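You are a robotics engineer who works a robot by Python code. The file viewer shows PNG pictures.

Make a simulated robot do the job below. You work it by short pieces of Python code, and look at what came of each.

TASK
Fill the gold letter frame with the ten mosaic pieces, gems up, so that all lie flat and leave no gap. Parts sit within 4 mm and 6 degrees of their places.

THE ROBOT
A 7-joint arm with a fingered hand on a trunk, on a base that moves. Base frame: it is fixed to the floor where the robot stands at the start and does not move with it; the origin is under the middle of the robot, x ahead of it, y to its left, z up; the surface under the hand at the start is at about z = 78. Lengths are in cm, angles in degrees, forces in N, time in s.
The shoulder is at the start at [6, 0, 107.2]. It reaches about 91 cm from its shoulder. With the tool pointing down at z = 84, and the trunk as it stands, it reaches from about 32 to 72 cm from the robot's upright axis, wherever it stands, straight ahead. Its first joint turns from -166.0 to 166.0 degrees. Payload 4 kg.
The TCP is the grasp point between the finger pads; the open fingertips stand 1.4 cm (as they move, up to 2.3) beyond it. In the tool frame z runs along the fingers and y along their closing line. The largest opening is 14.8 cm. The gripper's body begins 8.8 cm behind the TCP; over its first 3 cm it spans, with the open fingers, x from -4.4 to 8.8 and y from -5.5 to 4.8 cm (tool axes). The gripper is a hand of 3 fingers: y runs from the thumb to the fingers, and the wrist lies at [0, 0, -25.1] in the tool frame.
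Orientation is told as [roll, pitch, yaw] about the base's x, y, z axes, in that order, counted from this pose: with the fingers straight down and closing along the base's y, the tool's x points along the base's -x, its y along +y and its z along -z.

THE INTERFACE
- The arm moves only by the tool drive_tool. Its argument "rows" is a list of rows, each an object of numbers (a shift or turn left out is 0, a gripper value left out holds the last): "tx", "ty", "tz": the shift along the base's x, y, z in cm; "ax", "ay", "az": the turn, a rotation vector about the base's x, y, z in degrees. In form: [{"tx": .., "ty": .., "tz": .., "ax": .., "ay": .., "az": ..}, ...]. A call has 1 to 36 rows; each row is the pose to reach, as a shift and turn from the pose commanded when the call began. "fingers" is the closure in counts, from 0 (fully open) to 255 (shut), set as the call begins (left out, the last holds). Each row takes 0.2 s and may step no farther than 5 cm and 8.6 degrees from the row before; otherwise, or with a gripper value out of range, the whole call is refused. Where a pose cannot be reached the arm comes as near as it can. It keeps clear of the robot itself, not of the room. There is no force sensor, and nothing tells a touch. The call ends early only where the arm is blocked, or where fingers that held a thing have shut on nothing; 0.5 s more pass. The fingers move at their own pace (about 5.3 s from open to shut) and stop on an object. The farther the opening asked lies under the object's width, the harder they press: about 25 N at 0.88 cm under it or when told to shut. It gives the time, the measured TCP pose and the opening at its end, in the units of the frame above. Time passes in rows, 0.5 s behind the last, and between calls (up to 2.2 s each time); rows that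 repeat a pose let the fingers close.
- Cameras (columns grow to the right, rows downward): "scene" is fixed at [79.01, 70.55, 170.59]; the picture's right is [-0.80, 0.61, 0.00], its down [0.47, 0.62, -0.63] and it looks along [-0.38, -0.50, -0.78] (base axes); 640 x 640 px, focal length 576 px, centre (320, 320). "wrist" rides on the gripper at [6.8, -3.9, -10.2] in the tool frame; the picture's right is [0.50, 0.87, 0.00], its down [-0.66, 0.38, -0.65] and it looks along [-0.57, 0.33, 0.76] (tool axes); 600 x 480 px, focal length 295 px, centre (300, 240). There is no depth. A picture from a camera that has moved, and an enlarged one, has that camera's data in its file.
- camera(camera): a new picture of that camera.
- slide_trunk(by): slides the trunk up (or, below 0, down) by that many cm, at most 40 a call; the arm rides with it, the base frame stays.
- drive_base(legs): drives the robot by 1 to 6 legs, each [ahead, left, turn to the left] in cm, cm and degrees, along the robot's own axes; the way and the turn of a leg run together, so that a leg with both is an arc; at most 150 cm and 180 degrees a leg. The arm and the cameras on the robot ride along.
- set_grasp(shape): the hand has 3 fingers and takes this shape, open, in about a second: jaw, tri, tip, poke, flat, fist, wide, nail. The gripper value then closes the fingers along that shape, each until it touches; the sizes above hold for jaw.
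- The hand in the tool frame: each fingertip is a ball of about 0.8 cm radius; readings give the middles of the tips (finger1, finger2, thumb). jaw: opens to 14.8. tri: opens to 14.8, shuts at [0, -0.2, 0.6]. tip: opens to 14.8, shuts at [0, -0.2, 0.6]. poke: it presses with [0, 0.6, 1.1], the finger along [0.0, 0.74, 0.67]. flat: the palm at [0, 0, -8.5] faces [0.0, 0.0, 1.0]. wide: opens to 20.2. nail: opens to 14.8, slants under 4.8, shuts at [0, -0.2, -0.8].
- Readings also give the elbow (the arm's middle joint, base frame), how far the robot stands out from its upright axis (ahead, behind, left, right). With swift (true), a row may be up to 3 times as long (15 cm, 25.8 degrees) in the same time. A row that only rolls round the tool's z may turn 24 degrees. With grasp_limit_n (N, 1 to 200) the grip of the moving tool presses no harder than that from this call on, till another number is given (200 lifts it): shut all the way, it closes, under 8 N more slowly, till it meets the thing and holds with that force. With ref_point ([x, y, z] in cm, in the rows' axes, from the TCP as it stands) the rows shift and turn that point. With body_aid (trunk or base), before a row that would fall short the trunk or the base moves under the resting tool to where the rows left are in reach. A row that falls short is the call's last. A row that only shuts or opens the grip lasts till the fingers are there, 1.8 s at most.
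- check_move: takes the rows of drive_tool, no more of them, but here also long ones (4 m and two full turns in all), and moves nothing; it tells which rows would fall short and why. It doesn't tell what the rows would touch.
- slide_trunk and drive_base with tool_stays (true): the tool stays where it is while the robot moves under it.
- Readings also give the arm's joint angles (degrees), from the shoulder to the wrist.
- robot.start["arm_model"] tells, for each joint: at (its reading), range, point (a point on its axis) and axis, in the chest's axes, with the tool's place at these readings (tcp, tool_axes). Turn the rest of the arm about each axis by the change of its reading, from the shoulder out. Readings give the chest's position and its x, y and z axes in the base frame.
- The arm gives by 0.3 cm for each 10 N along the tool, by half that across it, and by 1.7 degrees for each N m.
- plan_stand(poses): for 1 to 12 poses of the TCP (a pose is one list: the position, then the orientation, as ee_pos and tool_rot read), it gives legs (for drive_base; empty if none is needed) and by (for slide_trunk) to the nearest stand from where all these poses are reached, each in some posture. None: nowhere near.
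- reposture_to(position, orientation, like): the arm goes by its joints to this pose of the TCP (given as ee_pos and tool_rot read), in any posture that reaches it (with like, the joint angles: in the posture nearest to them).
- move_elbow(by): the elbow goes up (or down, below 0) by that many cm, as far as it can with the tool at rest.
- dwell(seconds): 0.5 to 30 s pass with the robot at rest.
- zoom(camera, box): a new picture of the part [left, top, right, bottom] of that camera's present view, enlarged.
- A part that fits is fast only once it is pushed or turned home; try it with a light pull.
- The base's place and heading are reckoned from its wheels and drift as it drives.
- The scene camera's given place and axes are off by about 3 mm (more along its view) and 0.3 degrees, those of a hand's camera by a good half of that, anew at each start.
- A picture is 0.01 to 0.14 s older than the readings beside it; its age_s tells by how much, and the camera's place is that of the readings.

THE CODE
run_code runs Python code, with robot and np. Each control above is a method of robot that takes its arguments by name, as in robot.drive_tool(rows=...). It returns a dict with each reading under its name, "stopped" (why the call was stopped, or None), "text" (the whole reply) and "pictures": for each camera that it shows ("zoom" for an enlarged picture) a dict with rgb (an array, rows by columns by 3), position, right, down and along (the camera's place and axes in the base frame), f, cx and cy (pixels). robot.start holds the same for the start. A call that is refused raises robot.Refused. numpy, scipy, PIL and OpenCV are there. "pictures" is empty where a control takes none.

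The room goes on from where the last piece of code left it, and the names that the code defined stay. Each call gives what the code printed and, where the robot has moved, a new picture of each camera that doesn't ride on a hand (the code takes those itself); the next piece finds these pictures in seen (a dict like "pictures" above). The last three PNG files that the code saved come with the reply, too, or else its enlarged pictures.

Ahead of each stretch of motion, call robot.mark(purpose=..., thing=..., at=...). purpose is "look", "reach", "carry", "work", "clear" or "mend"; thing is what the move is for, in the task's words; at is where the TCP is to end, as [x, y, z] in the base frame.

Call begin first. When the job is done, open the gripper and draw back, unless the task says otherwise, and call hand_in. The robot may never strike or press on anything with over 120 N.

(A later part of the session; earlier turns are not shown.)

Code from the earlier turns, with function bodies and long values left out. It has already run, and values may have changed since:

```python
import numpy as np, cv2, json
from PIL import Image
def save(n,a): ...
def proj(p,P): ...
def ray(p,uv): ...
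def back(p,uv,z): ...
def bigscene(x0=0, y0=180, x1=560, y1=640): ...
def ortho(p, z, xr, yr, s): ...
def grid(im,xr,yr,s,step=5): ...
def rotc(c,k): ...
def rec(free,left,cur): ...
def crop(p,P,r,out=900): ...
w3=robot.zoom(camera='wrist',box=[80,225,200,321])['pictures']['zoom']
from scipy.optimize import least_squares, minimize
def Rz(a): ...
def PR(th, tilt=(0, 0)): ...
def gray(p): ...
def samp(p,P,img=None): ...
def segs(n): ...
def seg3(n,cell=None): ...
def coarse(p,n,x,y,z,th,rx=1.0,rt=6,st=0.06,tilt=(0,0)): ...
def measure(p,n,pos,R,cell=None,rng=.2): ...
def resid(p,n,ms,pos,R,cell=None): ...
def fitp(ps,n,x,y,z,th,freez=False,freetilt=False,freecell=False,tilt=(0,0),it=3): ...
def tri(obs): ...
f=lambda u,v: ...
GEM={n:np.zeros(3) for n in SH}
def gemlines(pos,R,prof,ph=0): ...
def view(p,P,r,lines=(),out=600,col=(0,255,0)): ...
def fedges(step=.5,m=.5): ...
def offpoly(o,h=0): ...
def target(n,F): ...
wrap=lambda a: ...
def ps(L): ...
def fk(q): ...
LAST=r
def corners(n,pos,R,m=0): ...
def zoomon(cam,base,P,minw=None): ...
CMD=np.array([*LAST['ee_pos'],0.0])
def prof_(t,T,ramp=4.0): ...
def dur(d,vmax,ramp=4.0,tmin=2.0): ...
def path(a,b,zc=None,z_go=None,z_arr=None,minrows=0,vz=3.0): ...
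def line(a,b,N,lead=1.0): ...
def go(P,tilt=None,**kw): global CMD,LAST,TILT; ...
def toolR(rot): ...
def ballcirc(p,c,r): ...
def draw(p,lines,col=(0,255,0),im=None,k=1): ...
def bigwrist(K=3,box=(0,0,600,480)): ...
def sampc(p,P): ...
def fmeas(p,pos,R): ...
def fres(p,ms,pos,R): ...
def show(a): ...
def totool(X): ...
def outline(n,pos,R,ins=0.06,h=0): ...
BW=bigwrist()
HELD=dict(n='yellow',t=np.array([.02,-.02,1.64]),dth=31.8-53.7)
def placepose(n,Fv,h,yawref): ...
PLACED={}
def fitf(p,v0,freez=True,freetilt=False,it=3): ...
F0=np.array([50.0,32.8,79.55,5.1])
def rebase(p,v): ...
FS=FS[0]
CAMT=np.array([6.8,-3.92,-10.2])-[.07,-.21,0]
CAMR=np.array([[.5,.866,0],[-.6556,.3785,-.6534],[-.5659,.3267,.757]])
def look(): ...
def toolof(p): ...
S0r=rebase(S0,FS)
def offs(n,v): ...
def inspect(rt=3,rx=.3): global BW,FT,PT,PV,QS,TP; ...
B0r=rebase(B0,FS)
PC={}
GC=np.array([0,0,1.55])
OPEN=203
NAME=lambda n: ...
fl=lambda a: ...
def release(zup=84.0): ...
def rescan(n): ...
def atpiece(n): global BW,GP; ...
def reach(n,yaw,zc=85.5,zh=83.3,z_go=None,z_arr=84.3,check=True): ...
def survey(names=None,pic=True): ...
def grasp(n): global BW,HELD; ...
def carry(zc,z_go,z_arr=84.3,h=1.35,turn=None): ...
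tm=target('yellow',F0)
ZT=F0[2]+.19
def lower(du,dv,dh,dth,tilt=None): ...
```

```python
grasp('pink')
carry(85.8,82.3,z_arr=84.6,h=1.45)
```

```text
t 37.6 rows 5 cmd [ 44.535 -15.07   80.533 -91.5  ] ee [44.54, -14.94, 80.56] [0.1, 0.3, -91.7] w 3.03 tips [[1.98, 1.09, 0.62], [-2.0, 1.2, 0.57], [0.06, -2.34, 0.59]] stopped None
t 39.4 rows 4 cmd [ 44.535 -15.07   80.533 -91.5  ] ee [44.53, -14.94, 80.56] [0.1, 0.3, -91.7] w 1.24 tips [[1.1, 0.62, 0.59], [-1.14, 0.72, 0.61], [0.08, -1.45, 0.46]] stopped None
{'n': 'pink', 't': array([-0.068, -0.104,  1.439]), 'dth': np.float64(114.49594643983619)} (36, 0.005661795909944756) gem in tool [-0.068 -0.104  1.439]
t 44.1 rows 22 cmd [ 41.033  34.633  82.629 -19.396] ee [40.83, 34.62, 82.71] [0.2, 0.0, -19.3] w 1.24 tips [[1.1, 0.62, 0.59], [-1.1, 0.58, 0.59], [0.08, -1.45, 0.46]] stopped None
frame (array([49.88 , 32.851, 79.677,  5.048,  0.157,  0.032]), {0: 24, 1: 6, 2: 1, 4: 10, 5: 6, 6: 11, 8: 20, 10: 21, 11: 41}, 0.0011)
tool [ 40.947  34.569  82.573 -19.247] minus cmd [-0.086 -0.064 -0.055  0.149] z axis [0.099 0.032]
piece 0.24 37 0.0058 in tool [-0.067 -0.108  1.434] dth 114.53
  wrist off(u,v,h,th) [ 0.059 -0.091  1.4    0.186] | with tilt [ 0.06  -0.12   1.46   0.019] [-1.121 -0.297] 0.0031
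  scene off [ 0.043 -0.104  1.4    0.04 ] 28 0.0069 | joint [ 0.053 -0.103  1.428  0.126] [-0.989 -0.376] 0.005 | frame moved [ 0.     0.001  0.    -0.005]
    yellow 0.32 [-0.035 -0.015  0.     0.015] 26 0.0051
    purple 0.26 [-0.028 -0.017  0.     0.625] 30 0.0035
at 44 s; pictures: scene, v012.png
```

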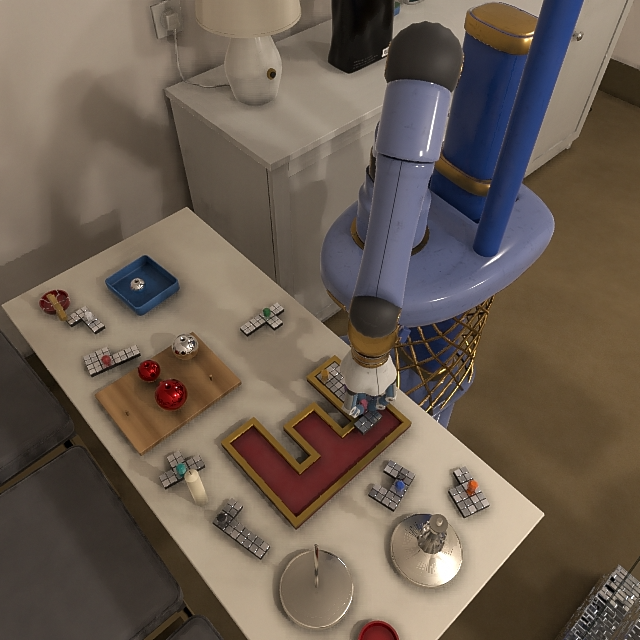

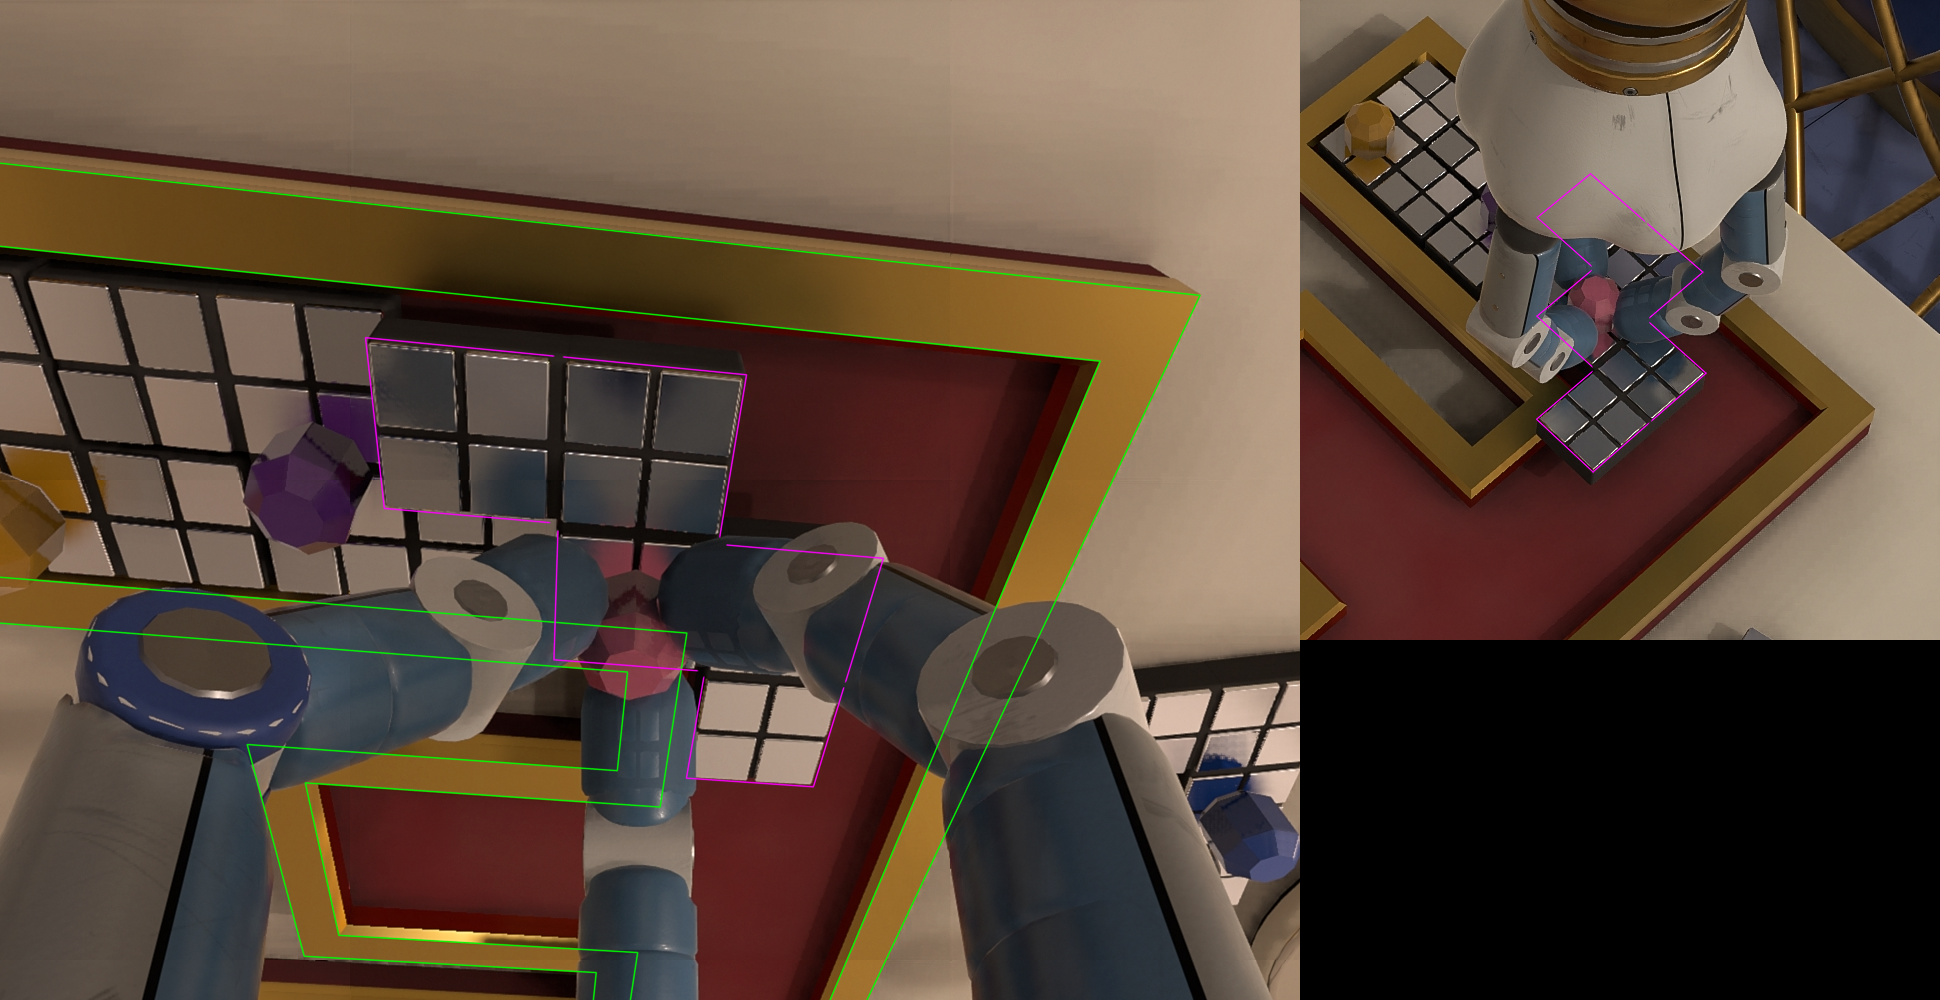

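```python
lower(-.075,.08,-1.47,-.1)
```

```text
t 45.4 rows 6 cmd [ 41.106  34.715  81.159 -19.496] ee [41.18, 34.77, 81.2] [0.2, 0.0, -19.3] w 1.24 tips [[1.1, 0.62, 0.59], [-1.1, 0.58, 0.59], [0.08, -1.45, 0.46]] stopped None
frame (array([50.139, 32.894, 79.608,  5.047,  0.185,  0.052]), {0: 32, 1: 3, 2: 3, 4: 11, 6: 12, 8: 21, 10: 12, 11: 38}, 0.0013)
tool [ 41.038  34.673  81.128 -19.246] minus cmd [-0.068 -0.042 -0.031  0.25 ] z axis [0.119 0.004]
piece 0.23 36 0.0036 in tool [-0.051 -0.121  1.387] dth 114.13
  wrist off(u,v,h,th) [-0.03  -0.011  0.001 -0.22 ] | with tilt [-0.031 -0.011  0.01  -0.257] [-0.667 -0.516] 0.0028
  scene off [-0.047 -0.003  0.001 -0.327] 27 0.0042 | joint [-0.034 -0.005 -0.003 -0.19 ] [-0.543 -0.497] 0.0038 | frame moved [0.001 0.002 0.    0.004]
    yellow 0.31 [-0.038 -0.013  0.     0.015] 26 0.0048
    purple 0.23 [-0.037 -0.019  0.     0.685] 26 0.0035
at 45 s; pictures: scene, v013.png
```

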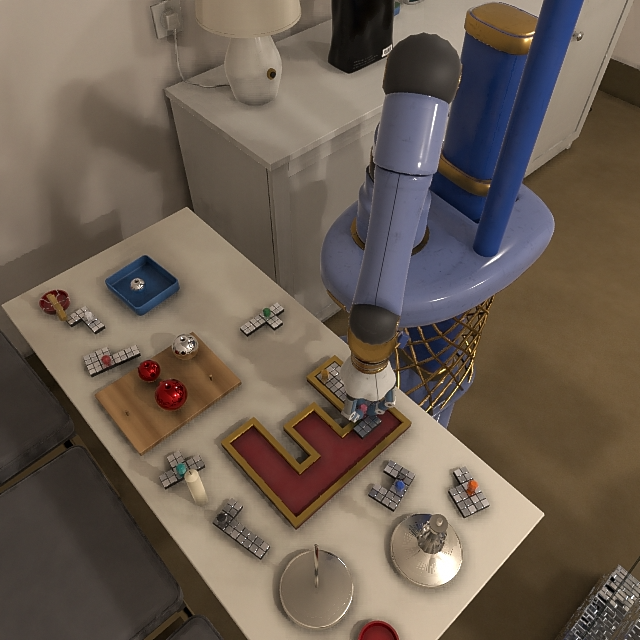

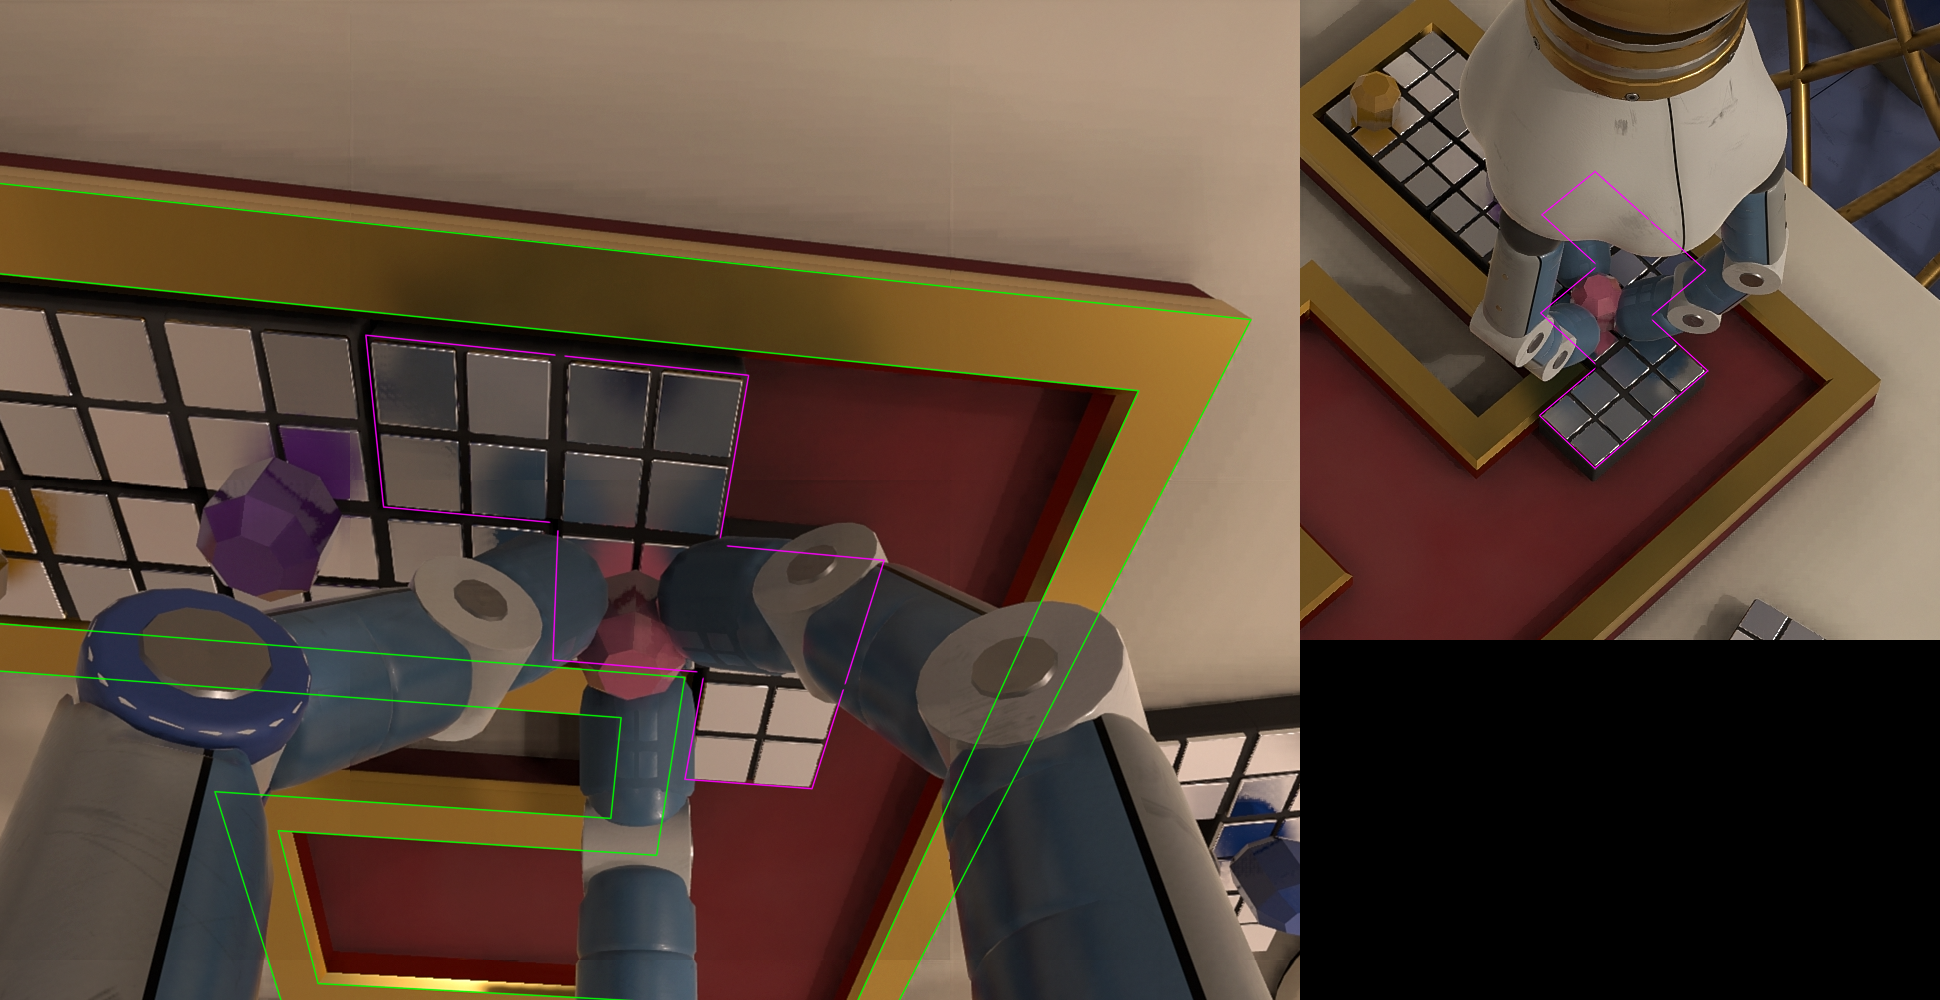

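```python
f=lambda u,v:(187+u*.5714,1662+v*.5714)
w3c=dict(w3);b=coarse(w3,'white',71.0,-16.6,79,7.2,rx=.6,rt=1);a=fitp(w3,'white',b[1],b[2],79,b[3])[0];w3c['position']=w3['position']+PC['white'][:3]-a[:3];print(b,a)
g=PC['white'][:3]
for nm,s,w in(('side tip',(283,358),(303,373)),('side tip near face',(333,335),(304,356)),('low tip',(372,408),(310,270))):
    X,e=tri([(B0r,f(*s)),(w3c,w)]);print(nm,X,X-g,e)
for nm,s in(('top',(232,184)),('far side tip',(205,172))):
    r=ray(B0r,f(*s));print(nm,[ (back(B0r,f(*s),z)-g).round(1) for z in(83,85,87)])
# thumb knuckle at the 3 cm opening (picture v010, half size): plane x=0.9 in the tool frame
for uv in((183,318),(116,320),(325,285)):
    r=CAMR[2]+(uv[0]/1.5-300)/295.25*CAMR[0]+(uv[1]/1.5-240)/295.25*CAMR[1];print(CAMT+r*(0.9-CAMT[0])/r[0])
for yaw in(-110,10,25):
    rows=[dict(tx=float(g[0]-CMD[0]),ty=float(g[1]-CMD[1]),tz=float(z-CMD[2]),az=float(yaw-CMD[3])) for z in(90,80.5)]
    print(yaw,robot.check_move(rows=rows)['text'].split('\n')[0])
print(LAST['text'])
```

```text
(np.float32(0.30108947), np.float64(70.94), np.float64(-16.720000000000002), np.float64(7.2)) [ 70.925 -16.73   79.      7.099   0.      0.      2.5  ]
side tip [ 75.793 -16.596  84.259] [ 4.539 -0.422  5.259] [array([2.6, 1.6]), array([-2.8,  1.6])]
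side tip near face [ 74.863 -16.684  84.231] [ 3.61  -0.51   5.231] [array([0.9, 0.2]), array([-0.6,  0.5])]
low tip [ 74.852 -17.652  81.162] [ 3.599 -1.477  2.162] [array([-0.5, -0.8]), array([ 1.1, -0.3])]
top [array([ 3.6, -6.6,  4. ]), array([ 3.7, -4.5,  6. ]), array([ 3.8, -2.4,  8. ])]
far side tip [array([ 3.9, -7.2,  4. ]), array([ 4. , -5.1,  6. ]), array([ 4.1, -2.9,  8. ])]
[ 0.9   -5.385 -4.27 ]
[ 0.9   -6.089 -4.817]
[ 0.9   -3.532 -1.713]
-110 every row is in reach
10 every row is in reach
25 every row is in reach
t: 45.4
ee_pos: [41.18, 34.77, 81.2]
tool_rot: [0.2, 0.0, -19.3]
width: 1.24
shape: jaw
fingertips: [[1.1, 0.62, 0.59], [-1.1, 0.58, 0.59], [0.08, -1.45, 0.46]]
joint angles: [-48.3, 30.4, -6.8, 126.1, 8.5, 23.8, -36.2]
elbow: [27.82, 24.64, 134.38]
joints allow a turn about the tool's z of: [260.0, -200.0]
trunk travel left (down, up): [-50.7, 8.3]
robot x, y, heading: [8.11, 10.16, 0.0]
stands out: [38.6, 34.9, 33.8, 32.1]
chest position: [8.19, 10.17, 107.34]
chest axes: [[1.0, -0.001, 0.0], [0.001, 1.0, -0.0001], [0.0, 0.0001, 1.0]]
at 45 s; pictures: scene
```

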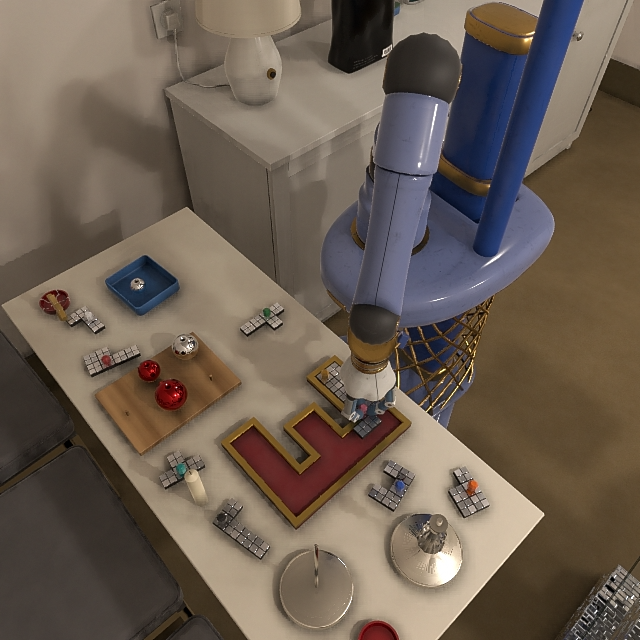

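```python
v=PC['white'];L=outline('white',v[:3],PR(v[3]))+outline('white',v[:3],PR(v[3]),h=-1)
c=g+[4,-3,1]
a=view(w3c,c,110,L,out=880);b=view(B0r,c,90,L,out=880)
print(crop(w3c,c,110,880)[1],crop(B0r,c,90,880)[1])
show(np.hstack([a,b]))
im=np.array(Image.open('v010.png'));im2=np.array(Image.open('v006.png'))
show(np.hstack([cv2.resize(im[430:650,730:900],None,fx=4,fy=4,interpolation=cv2.INTER_CUBIC),cv2.resize(im2[380:600,730:900],None,fx=4,fy=4,interpolation=cv2.INTER_CUBIC)]))
```

```text
(np.int64(164), np.int64(123), 0.25) (np.int64(291), np.int64(1803), 0.20454545454545456)
at 45 s; pictures: v014.png, v015.png
```

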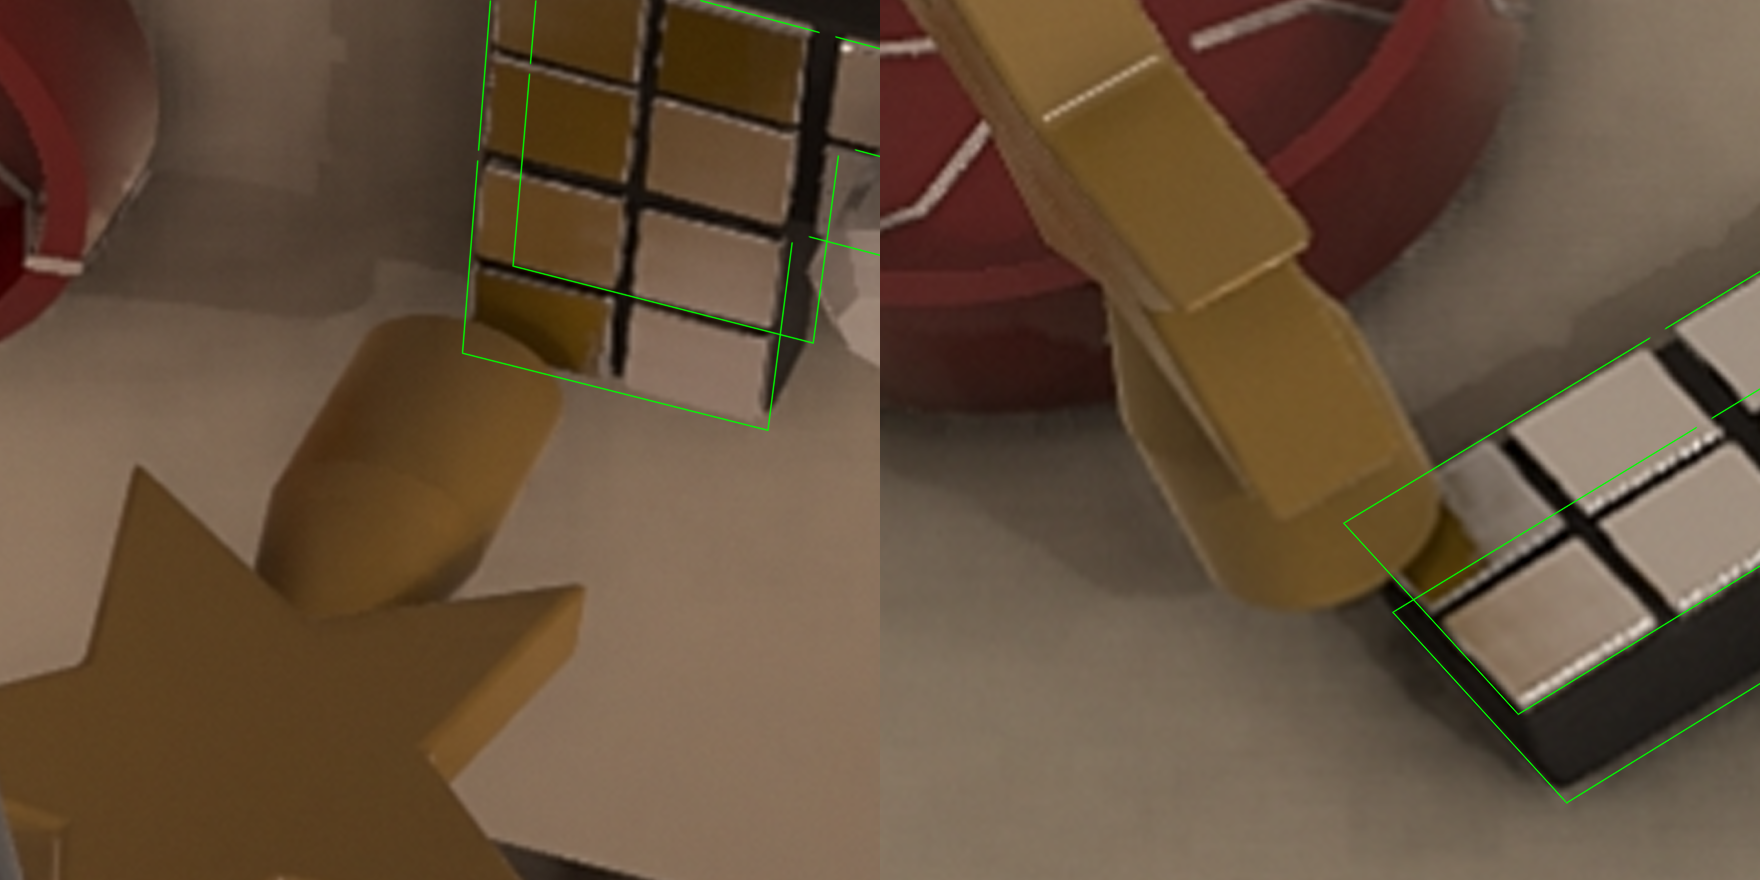

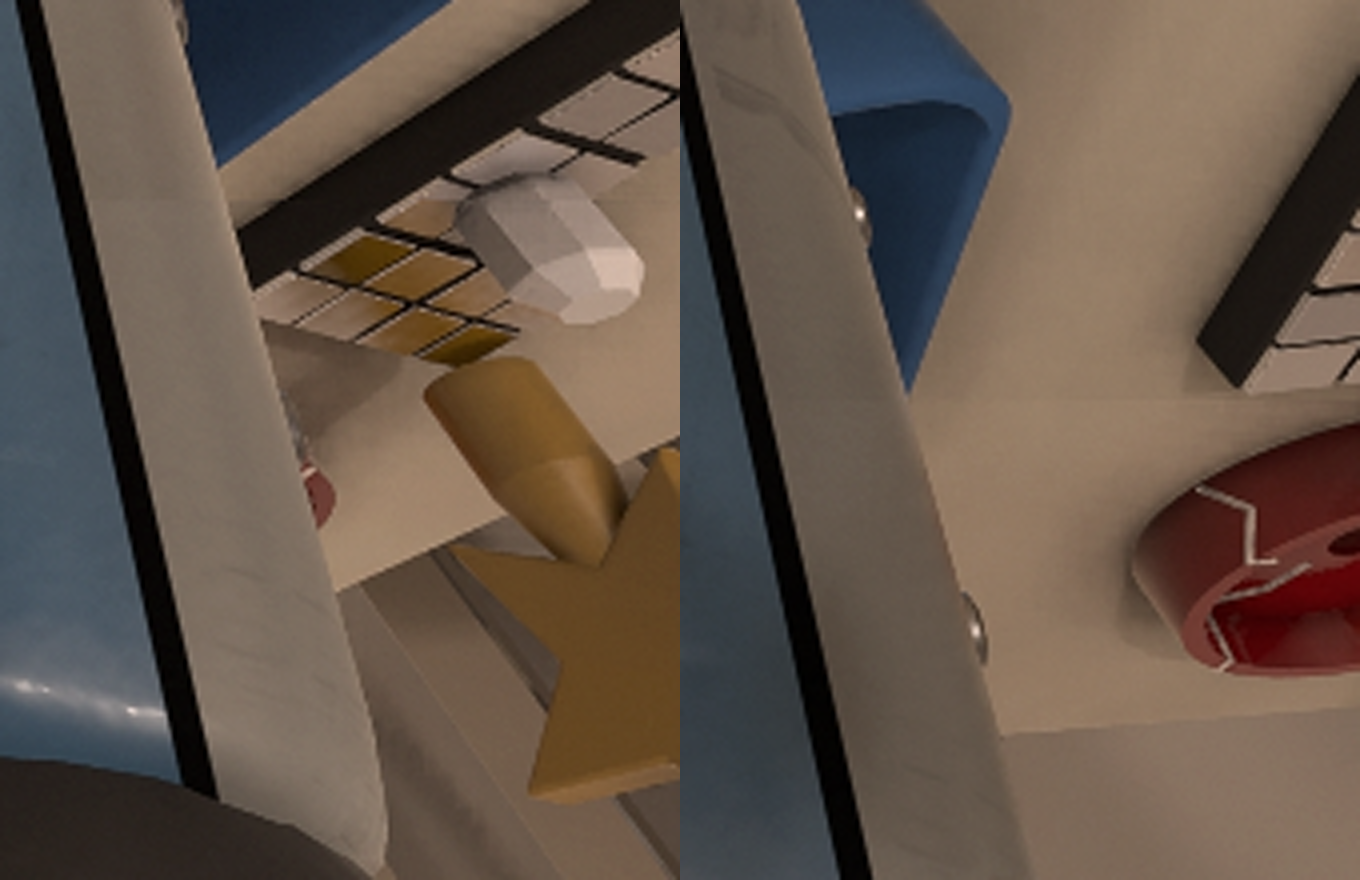

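```python
R=toolR([0.1,0.3,-91.7]);a=CAMR@R.T
V10=dict(rgb=im,position=np.array([44.36,-14.96,83.39])+R@CAMT,right=a[0],down=a[1],along=a[2],f=295.25*1.5,cx=450.25,cy=360.25)
v=PC['white'];Rw=PR(v[3])
# tie this view to the piece by two tile corners
c1=v[:3]+Rw@[2.5-1.13,2.5+1.13,.025];c2=v[:3]+Rw@[-2.5+1.13,1.13,.025]
o1=np.array([730+520/4,430+330/4]);o2=np.array([730+643/4,430+156/4])
print(proj(V10,c1)-o1,proj(V10,c2)-o2);dd=proj(V10,c1)-o1;V10['cx']-=dd[0];V10['cy']-=dd[1]
obs=[(w3c,[(164+.5+u*.25,123+.5+w*.25) for u,w in((375,328),(400,316),(440,315),(490,330),(535,358),(560,392))]),
     (B0r,[(291+.5+(u-880)*.20454,1803+.5+w*.20454) for u,w in((1222,585),(1255,606),(1300,610),(1360,595),(1410,560),(1437,520))]),
     (V10,[(730+u/4,430+w/4) for u,w in((425,395),(440,378),(470,363),(500,356),(528,359))])]
t=np.linspace(0,2*np.pi,720)
def circ(q): return np.c_[q[0]+q[3]*np.cos(t),q[1]+q[3]*np.sin(t),np.full(720,q[2])]
for sel in((0,1,2),(0,1),(1,2)):
    def f(q): return np.concatenate([np.linalg.norm(proj(obs[k][0],circ(q))[None]-np.array(obs[k][1])[:,None],axis=2).min(1) for k in sel])
    r=least_squares(f,[g[0]+4.1,g[1]-3.2,79.1,.75]);print(sel,r.x,'in piece axes',(r.x[:3]-v[:3])@Rw,np.abs(r.fun).mean())
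```

```text
[16.918 -8.584] [0.972 0.839]
(0, 1, 2) [ 75.365 -19.1    79.531   1.039] in piece axes [3.421 3.709 0.531] 3.599093212673256
(0, 1) [ 75.502 -19.287  79.195   0.79 ] in piece axes [3.624 3.822 0.195] 0.22920122537034446
(1, 2) [ 75.529 -18.718  79.413   0.704] in piece axes [3.063 3.92  0.413] 4.676691467905635
at 45 s; pictures: none, as the robot has not moved
```

```python
OBS={'silver':(59.9,3.9,2.9,84.4),'redbig':(67.1,12.1,3.1,85.4),'redsmall':(67.9,4.4,2.3,83.4),'peg':(59.5,12.5,.5,81.3),'peg2':(75,10,.5,81.3),
'candle':(72.45,30.8,1.1,89.0),'wick':(72.45,30.8,.2,89.9),'hook':(65.7,52.9,4.0,99.5),'rod':(48.8,58.9,2.1,92),'rodfoot':(48.8,58.9,5.6,80.5),'hookfoot':(65.7,52.9,5.5,79.5),'tray':(59,-17.5,8.3,81.6)}
for k,yy in enumerate(np.linspace(-16.7,-21.9,9)): OBS['star%d'%k]=(75.4,yy,.55,86.3-.7*abs(yy+19.3))
def handpts(op=1.0):
    L=[]
    ch=[(1.4+.95*op,.6,.9),(2.7+.85*op,-1.7,1.1),(5.0+.4*op,-4.3,1.3),(3.3,-8.5,1.1),(3.0,-10.3,1.9)]
    for ph in(30,150,270):
        for (a,b) in zip(ch[:-1],ch[1:]):
            for s in(0,.33,.66,1): r,z,w=np.array(a)*(1-s)+np.array(b)*s;L.append([r*np.cos(np.radians(ph)),r*np.sin(np.radians(ph)),z,w])
    L+=[[7.3,-4.2,-11,2.2],[0,0,-12.3,3.9],[0,0,-17,3.5]]
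    return np.array(L)
def clearance(P,held=False):
    out={};H_=handpts(0 if held else 1)
    P=np.vstack([CMD,P]);s=np.linspace(0,len(P)-1,len(P)*5);P=np.array([np.interp(s,np.arange(len(P)),P[:,k]) for k in range(4)]).T
    for q in P:
        R=toolR([0,0,q[3]]);X=np.c_[q[:3]+H_[:,:3]@R.T,H_[:,3]]
        if held:
            c=corners(HELD['n'],q[:3]+R@HELD['t']-[0,0,1],PR(q[3]+HELD['dth']));X=np.vstack([X,np.c_[c,np.zeros(len(c))]])
        for k,(x,y,r,z) in OBS.items():
            dr=np.hypot(X[:,0]-x,X[:,1]-y)-r;dz=X[:,2]-z
            d=(np.where((dr>0)&(dz>0),np.hypot(dr,dz),np.maximum(dr,dz))-X[:,3]).min();k=k.rstrip('0123456789');out[k]=min(out.get(k,99),d)
    return {k:round(float(d),1) for k,d in out.items() if d<3}
def reach(n,yaw,zc=85.5,zh=83.3,z_go=None,z_arr=84.3,check=True,minc=.7):
    if check: rescan(n)
    v=PC[n];g=v[:3]+PR(v[3])@GEM[n];yaw=v[3]+7.5*round((yaw-v[3])/7.5)
    P=path(CMD,[g[0],g[1],zh,yaw],zc=zc,z_go=z_go,z_arr=z_arr);c=clearance(P);print('yaw',yaw,'clearance',c);assert min([9,*c.values()])>=minc
    robot.mark(purpose='reach',thing=NAME(n),at=fl(g+GC))
    go(P);atpiece(n)
release()
reach('white',7,zc=88.5,z_arr=85.5)
survey(pic=False)
q=zoomon('wrist',BW['base'],np.array([[75.5,-19.3,79.5]]));q2=zoomon('scene',S0r,np.array([[73,-17,82]]))
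show(np.hstack([cv2.resize(q['rgb'],(800,640)),q2['rgb']]))
```

```text
t 47.9 rows 6 cmd [ 41.106  34.715  84.    -19.496] ee [41.03, 34.8, 84.19] [0.2, 0.0, -19.3] w 2.73 tips [[1.55, 0.91, 0.35], [-1.32, 0.8, 0.43], [-0.01, -2.08, 0.51]] stopped None
rescan white [  0.3   71.31 -16.17   7.25]
yaw 7.266955030685206 clearance {'silver': 2.6, 'tray': 1.4, 'star': 1.4}
t 53.2 rows 22 cmd [ 71.252 -16.173  83.3     7.267] ee [71.2, -16.14, 83.39] [-0.1, 0.0, 7.1] w 2.99 tips [[1.94, 1.07, 0.62], [-1.99, 1.21, 0.61], [0.03, -2.29, 0.64]] stopped None
seen 0.17 [ 71.222 -16.137  79.      6.985] (21, 0.0034505134867233167) free z [ 71.2   -16.149  79.049   6.985] (21, 0.002752244048175534) scene [ 71.252 -16.173  79.      7.267]
   yellow 0.27 [ 0.002 -0.001  0.     0.19 ] 25 0.0043 tilt [ 0.091 -0.087]
   purple 0.3 [0.1   0.011 0.    0.134] 35 0.0051 tilt [0.167 0.346]
   pink hidden
   frame moved [ 0.001 -0.004  0.     0.005]
at 53 s; pictures: scene, v016.png, v017.png
```

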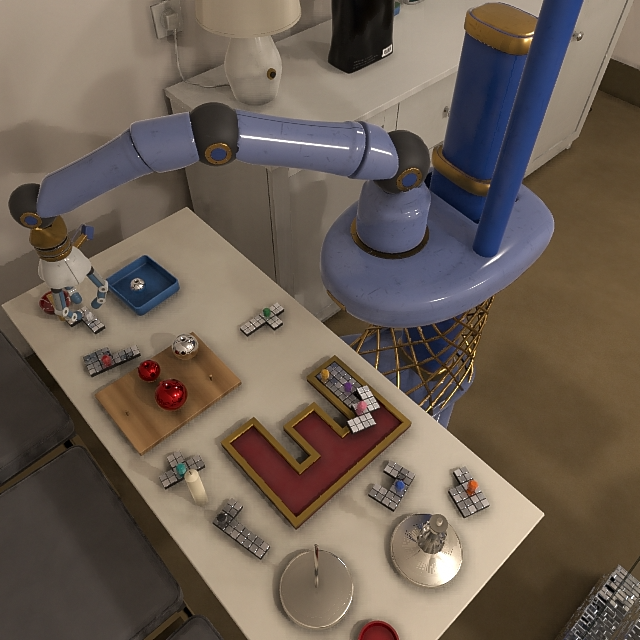

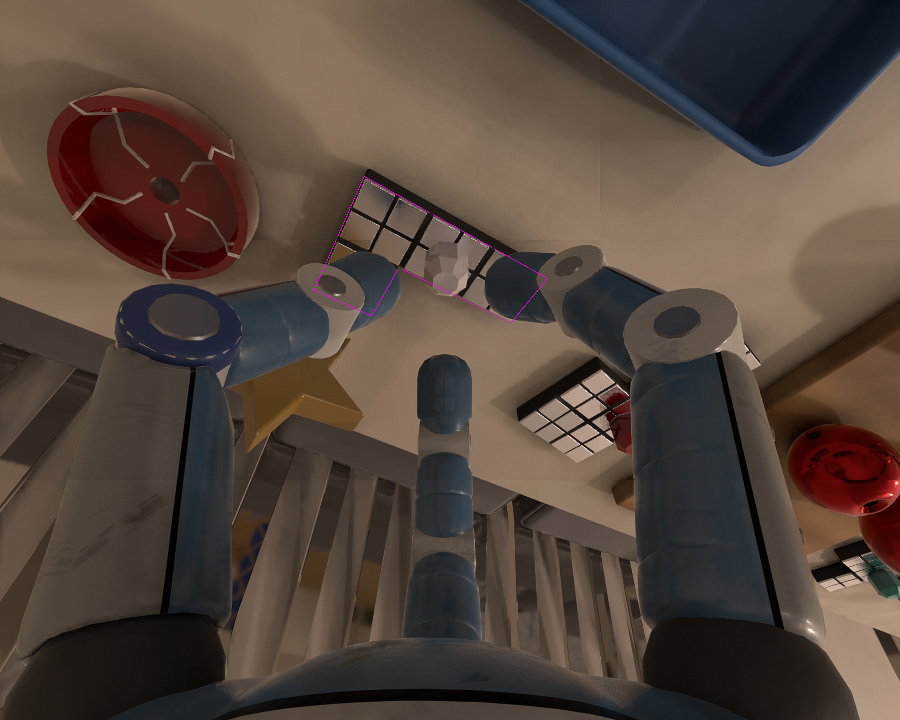

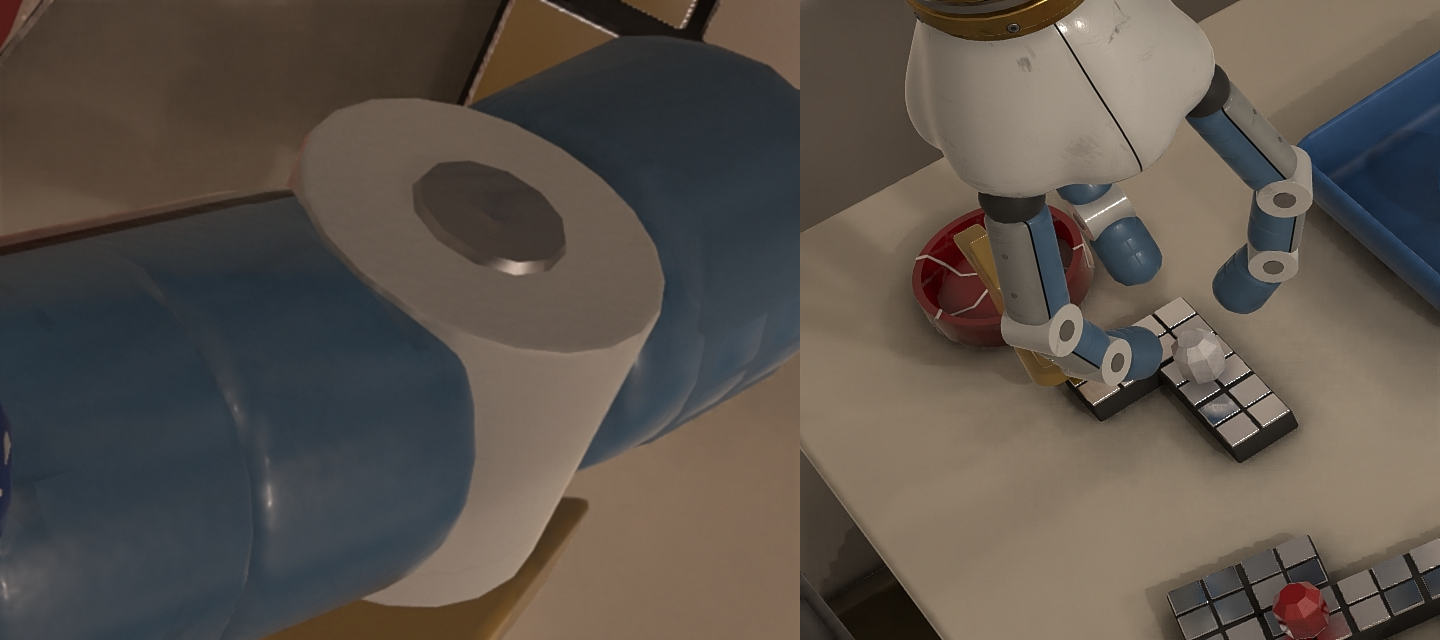

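```python
t=target('pink',F0);q=rebase(zoomon('scene',S0r,corners('pink',np.r_[t[:2],ZT],PR(t[2]),1)),FS)
best=[]
for tx in(-15,-7,0,7,15):
    for ty in(-15,-7,0,7,15):
        b=coarse(q,'pink',t[0],t[1],ZT+.8,t[2],rx=1.0,rt=10,st=.08,tilt=(tx,ty));best.append((*b,tx,ty))
best.sort(reverse=True);b=best[0];print(np.round(best[:3],2))
a=fitp(q,'pink',b[1],b[2],ZT+.8,b[3],tilt=b[4:6],freetilt=True);print(a,offs('pink',a[0]));print(fitp(q,'pink',*a[0][:4],tilt=a[0][4:6],freetilt=True,freez=True))
v=a[0];show(np.hstack([view(q,v[:3],220,out=950),view(q,v[:3],220,outline('pink',v[:3],PR(v[3],v[4:6])),out=950)]))
```

```text
[[  0.18  41.58  34.15  85.1   -7.   -15.  ]
 [  0.16  41.42  34.47  85.1  -15.    -7.  ]
 [  0.11  41.18  34.31  85.1  -15.   -15.  ]]
(array([ 41.293,  34.158,  80.54 ,  81.156, -11.238, -11.109,   2.5  ]), 49, 0.0026209189392716326) [  0.373   0.198   0.8   -13.944]
(array([ 41.358,  34.22 ,  80.697,  81.153, -11.167, -11.241,   2.5  ]), 49, 0.0022223990648555514)
at 53 s; pictures: v018.png
```

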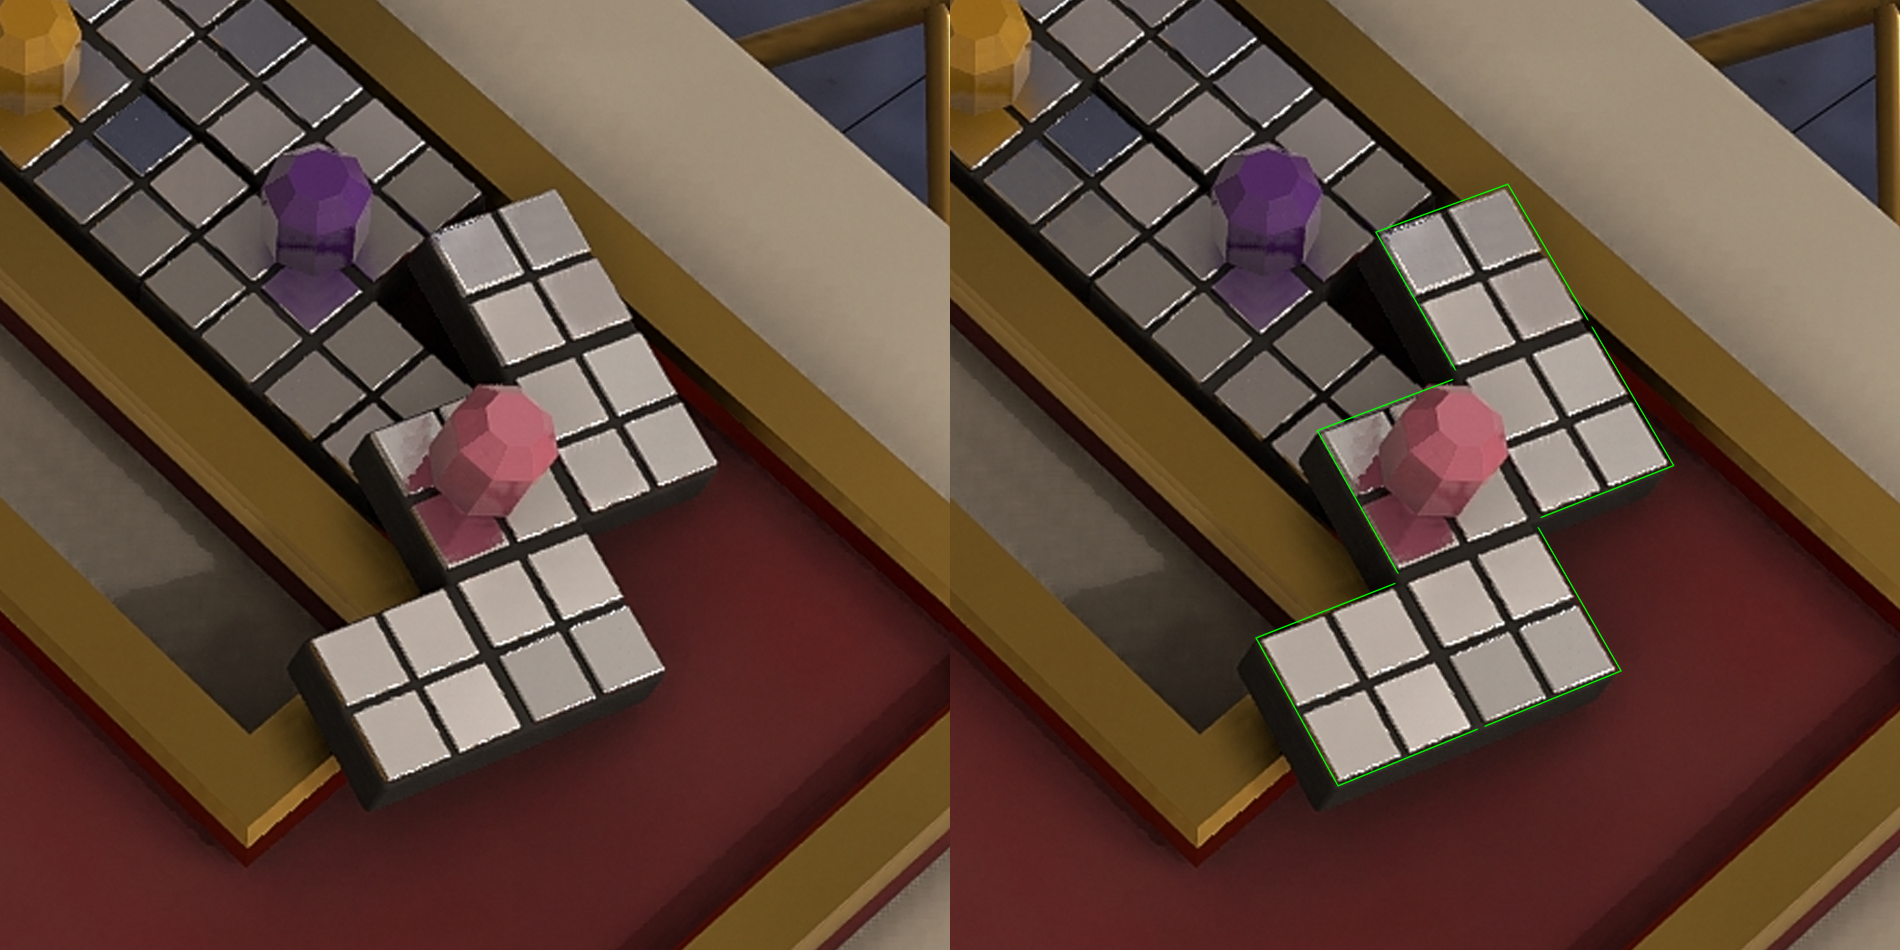

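```python
PINK=np.array([41.33,34.19,80.63,81.15,-11.2,-11.2])
def tiprad(): return np.hypot(*np.array(LAST['fingertips'])[:,:2].T)
def release(zup=84.0):
    n=HELD['n'];U=CMD.copy();U[2]=zup
    robot.mark(purpose='clear',thing=NAME(n),at=fl(U))
    go(np.array([CMD]),fingers=OPEN)
    for _ in range(3):
        if tiprad().min()>1.95: break
        go(np.array([CMD]*2))
    assert tiprad().min()>1.95
    go(line(CMD,U,4));PLACED[n]=1
reach('red',-14,zc=85.5,z_arr=84.5)
```

```text
rescan red [ 0.33 73.01 -3.93 -6.4 ]
yaw -13.878545691920113 clearance {'tray': 1.4, 'star': 1.4}
t 55.3 rows 9 cmd [ 73.006  -3.924  83.3   -13.879] ee [72.93, -3.84, 83.3] [-0.3, -0.1, -14.0] w 2.99 tips [[1.94, 1.07, 0.62], [-1.99, 1.21, 0.61], [0.03, -2.29, 0.64]] stopped None
seen 0.25 [72.967 -3.875 79.    -6.366] (50, 0.005682387423599833) free z [72.976 -3.873 78.979 -6.364] (50, 0.0035223495391454307) scene [73.006 -3.924 79.    -6.379]
at 55 s; pictures: scene, v019.png
```

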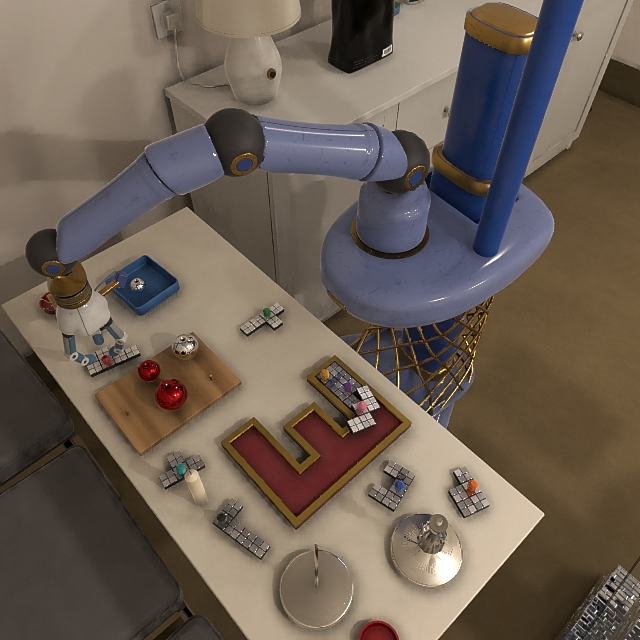

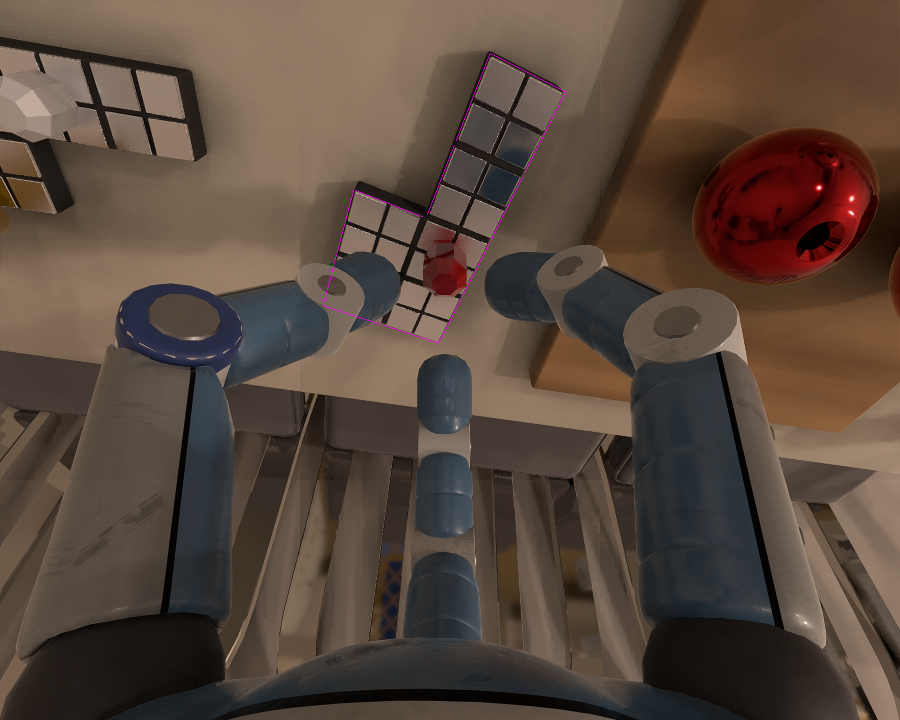

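```python
def shut():
    go(np.array([CMD]*4),fingers=255,grasp_limit_n=15)
    for _ in range(3):
        if tiprad().mean()<1.55: break
        go(np.array([CMD]*2))
    assert 1.0<LAST['width']<1.7 and tiprad().mean()<1.55
def inhand(n,th,tilt=(0,0)):
    global HELD,BW
    BW=look();T,R,yw=toolof(BW);p0=T+R@[0,0,1.5]-PR(th)@GEM[n]
    b=coarse(BW,n,*p0,th,rx=.3,rt=4,tilt=tilt);a=fitp(BW,n,b[1],b[2],p0[2],b[3],freez=True,tilt=tilt)
    HELD=dict(n=n,t=(a[0][:3]-T)@R,dth=wrap(a[0][3]-yw));print(HELD,round(b[0],2),a[1:])
def grasp(n):
    v=GP[1];assert GP[2]>.12
    g=v[:3]+PR(v[3])@GEM[n];d=g+GC-LAST['ee_pos'];assert np.linalg.norm(d[:2])<.6,d
    G=CMD+np.r_[d,0];G[2]=np.clip(G[2],80.45,80.7)
    go(line(CMD,G,5,lead=.5));shut();inhand(n,v[3])
def carry(zc,z_go,z_arr=84.6,h=1.45,turn=None,minc=.8):
    n=HELD['n'];d=wrap(target(n,F0)[2]-HELD['dth']-CMD[3]) if turn is None else turn
    Hv=placepose(n,F0,h,CMD[3]+d);Hv[2]+=ZT-F0[2]-.05
    P=path(CMD,Hv,zc=zc,z_go=z_go,z_arr=z_arr);c=clearance(P,True);print('clearance',c);assert min([9,*c.values()])>=minc
    robot.mark(purpose='carry',thing=NAME(n),at=fl(Hv-[0,0,h,0]))
    go(P);inspect()
PLACED.pop('pink')
grasp('red')
carry(89.8,87.0,z_arr=85.5)
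```

```text
t 56.8 rows 5 cmd [ 73.052  -3.957  80.529 -13.879] ee [72.9, -3.82, 80.68] [-0.3, -0.1, -14.0] w 2.99 tips [[1.94, 1.07, 0.62], [-1.99, 1.21, 0.61], [0.03, -2.29, 0.64]] stopped None
t 58.7 rows 4 cmd [ 73.052  -3.957  80.529 -13.879] ee [72.91, -3.82, 80.66] [-0.3, -0.1, -14.0] w 1.25 tips [[1.22, 0.59, 0.55], [-1.13, 0.67, 0.62], [0.0, -1.26, 0.48]] stopped None
{'n': 'red', 't': array([-0.013, -0.016,  1.559]), 'dth': np.float64(7.419440202343054)} 0.17 (37, 0.004019929081714668)
clearance {'redbig': 1.8, 'redsmall': 1.9}
t 63.4 rows 21 cmd [ 61.667  28.832  82.749 -92.319] ee [61.72, 29.07, 82.93] [0.0, 0.3, -92.2] w 1.31 tips [[1.22, 0.59, 0.55], [-1.16, 0.58, 0.55], [0.0, -1.26, 0.48]] stopped None
frame (array([49.972, 33.089, 79.733,  5.075, -0.097,  0.312]), {5: 6, 6: 4, 8: 17, 10: 5}, 0.0008)
tool [ 61.733  28.78   82.804 -92.172] minus cmd [ 0.066 -0.052  0.056  0.148] z axis [0.324 0.396]
piece 0.16 37 0.0051 in tool [-0.018 -0.017  1.545] dth 7.55
  wrist off(u,v,h,th) [0.053 0.069 1.519 0.281] | with tilt [0.034 0.062 1.563 0.43 ] [ 0.558 -1.248] 0.0035
  scene off [0.008 0.071 1.519 0.542] 27 0.0057 | joint [0.042 0.068 1.537 0.377] [ 0.183 -0.963] 0.0074 | frame moved [0.003 0.002 0.    0.06 ]
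at 63 s; pictures: scene, v020.png
```

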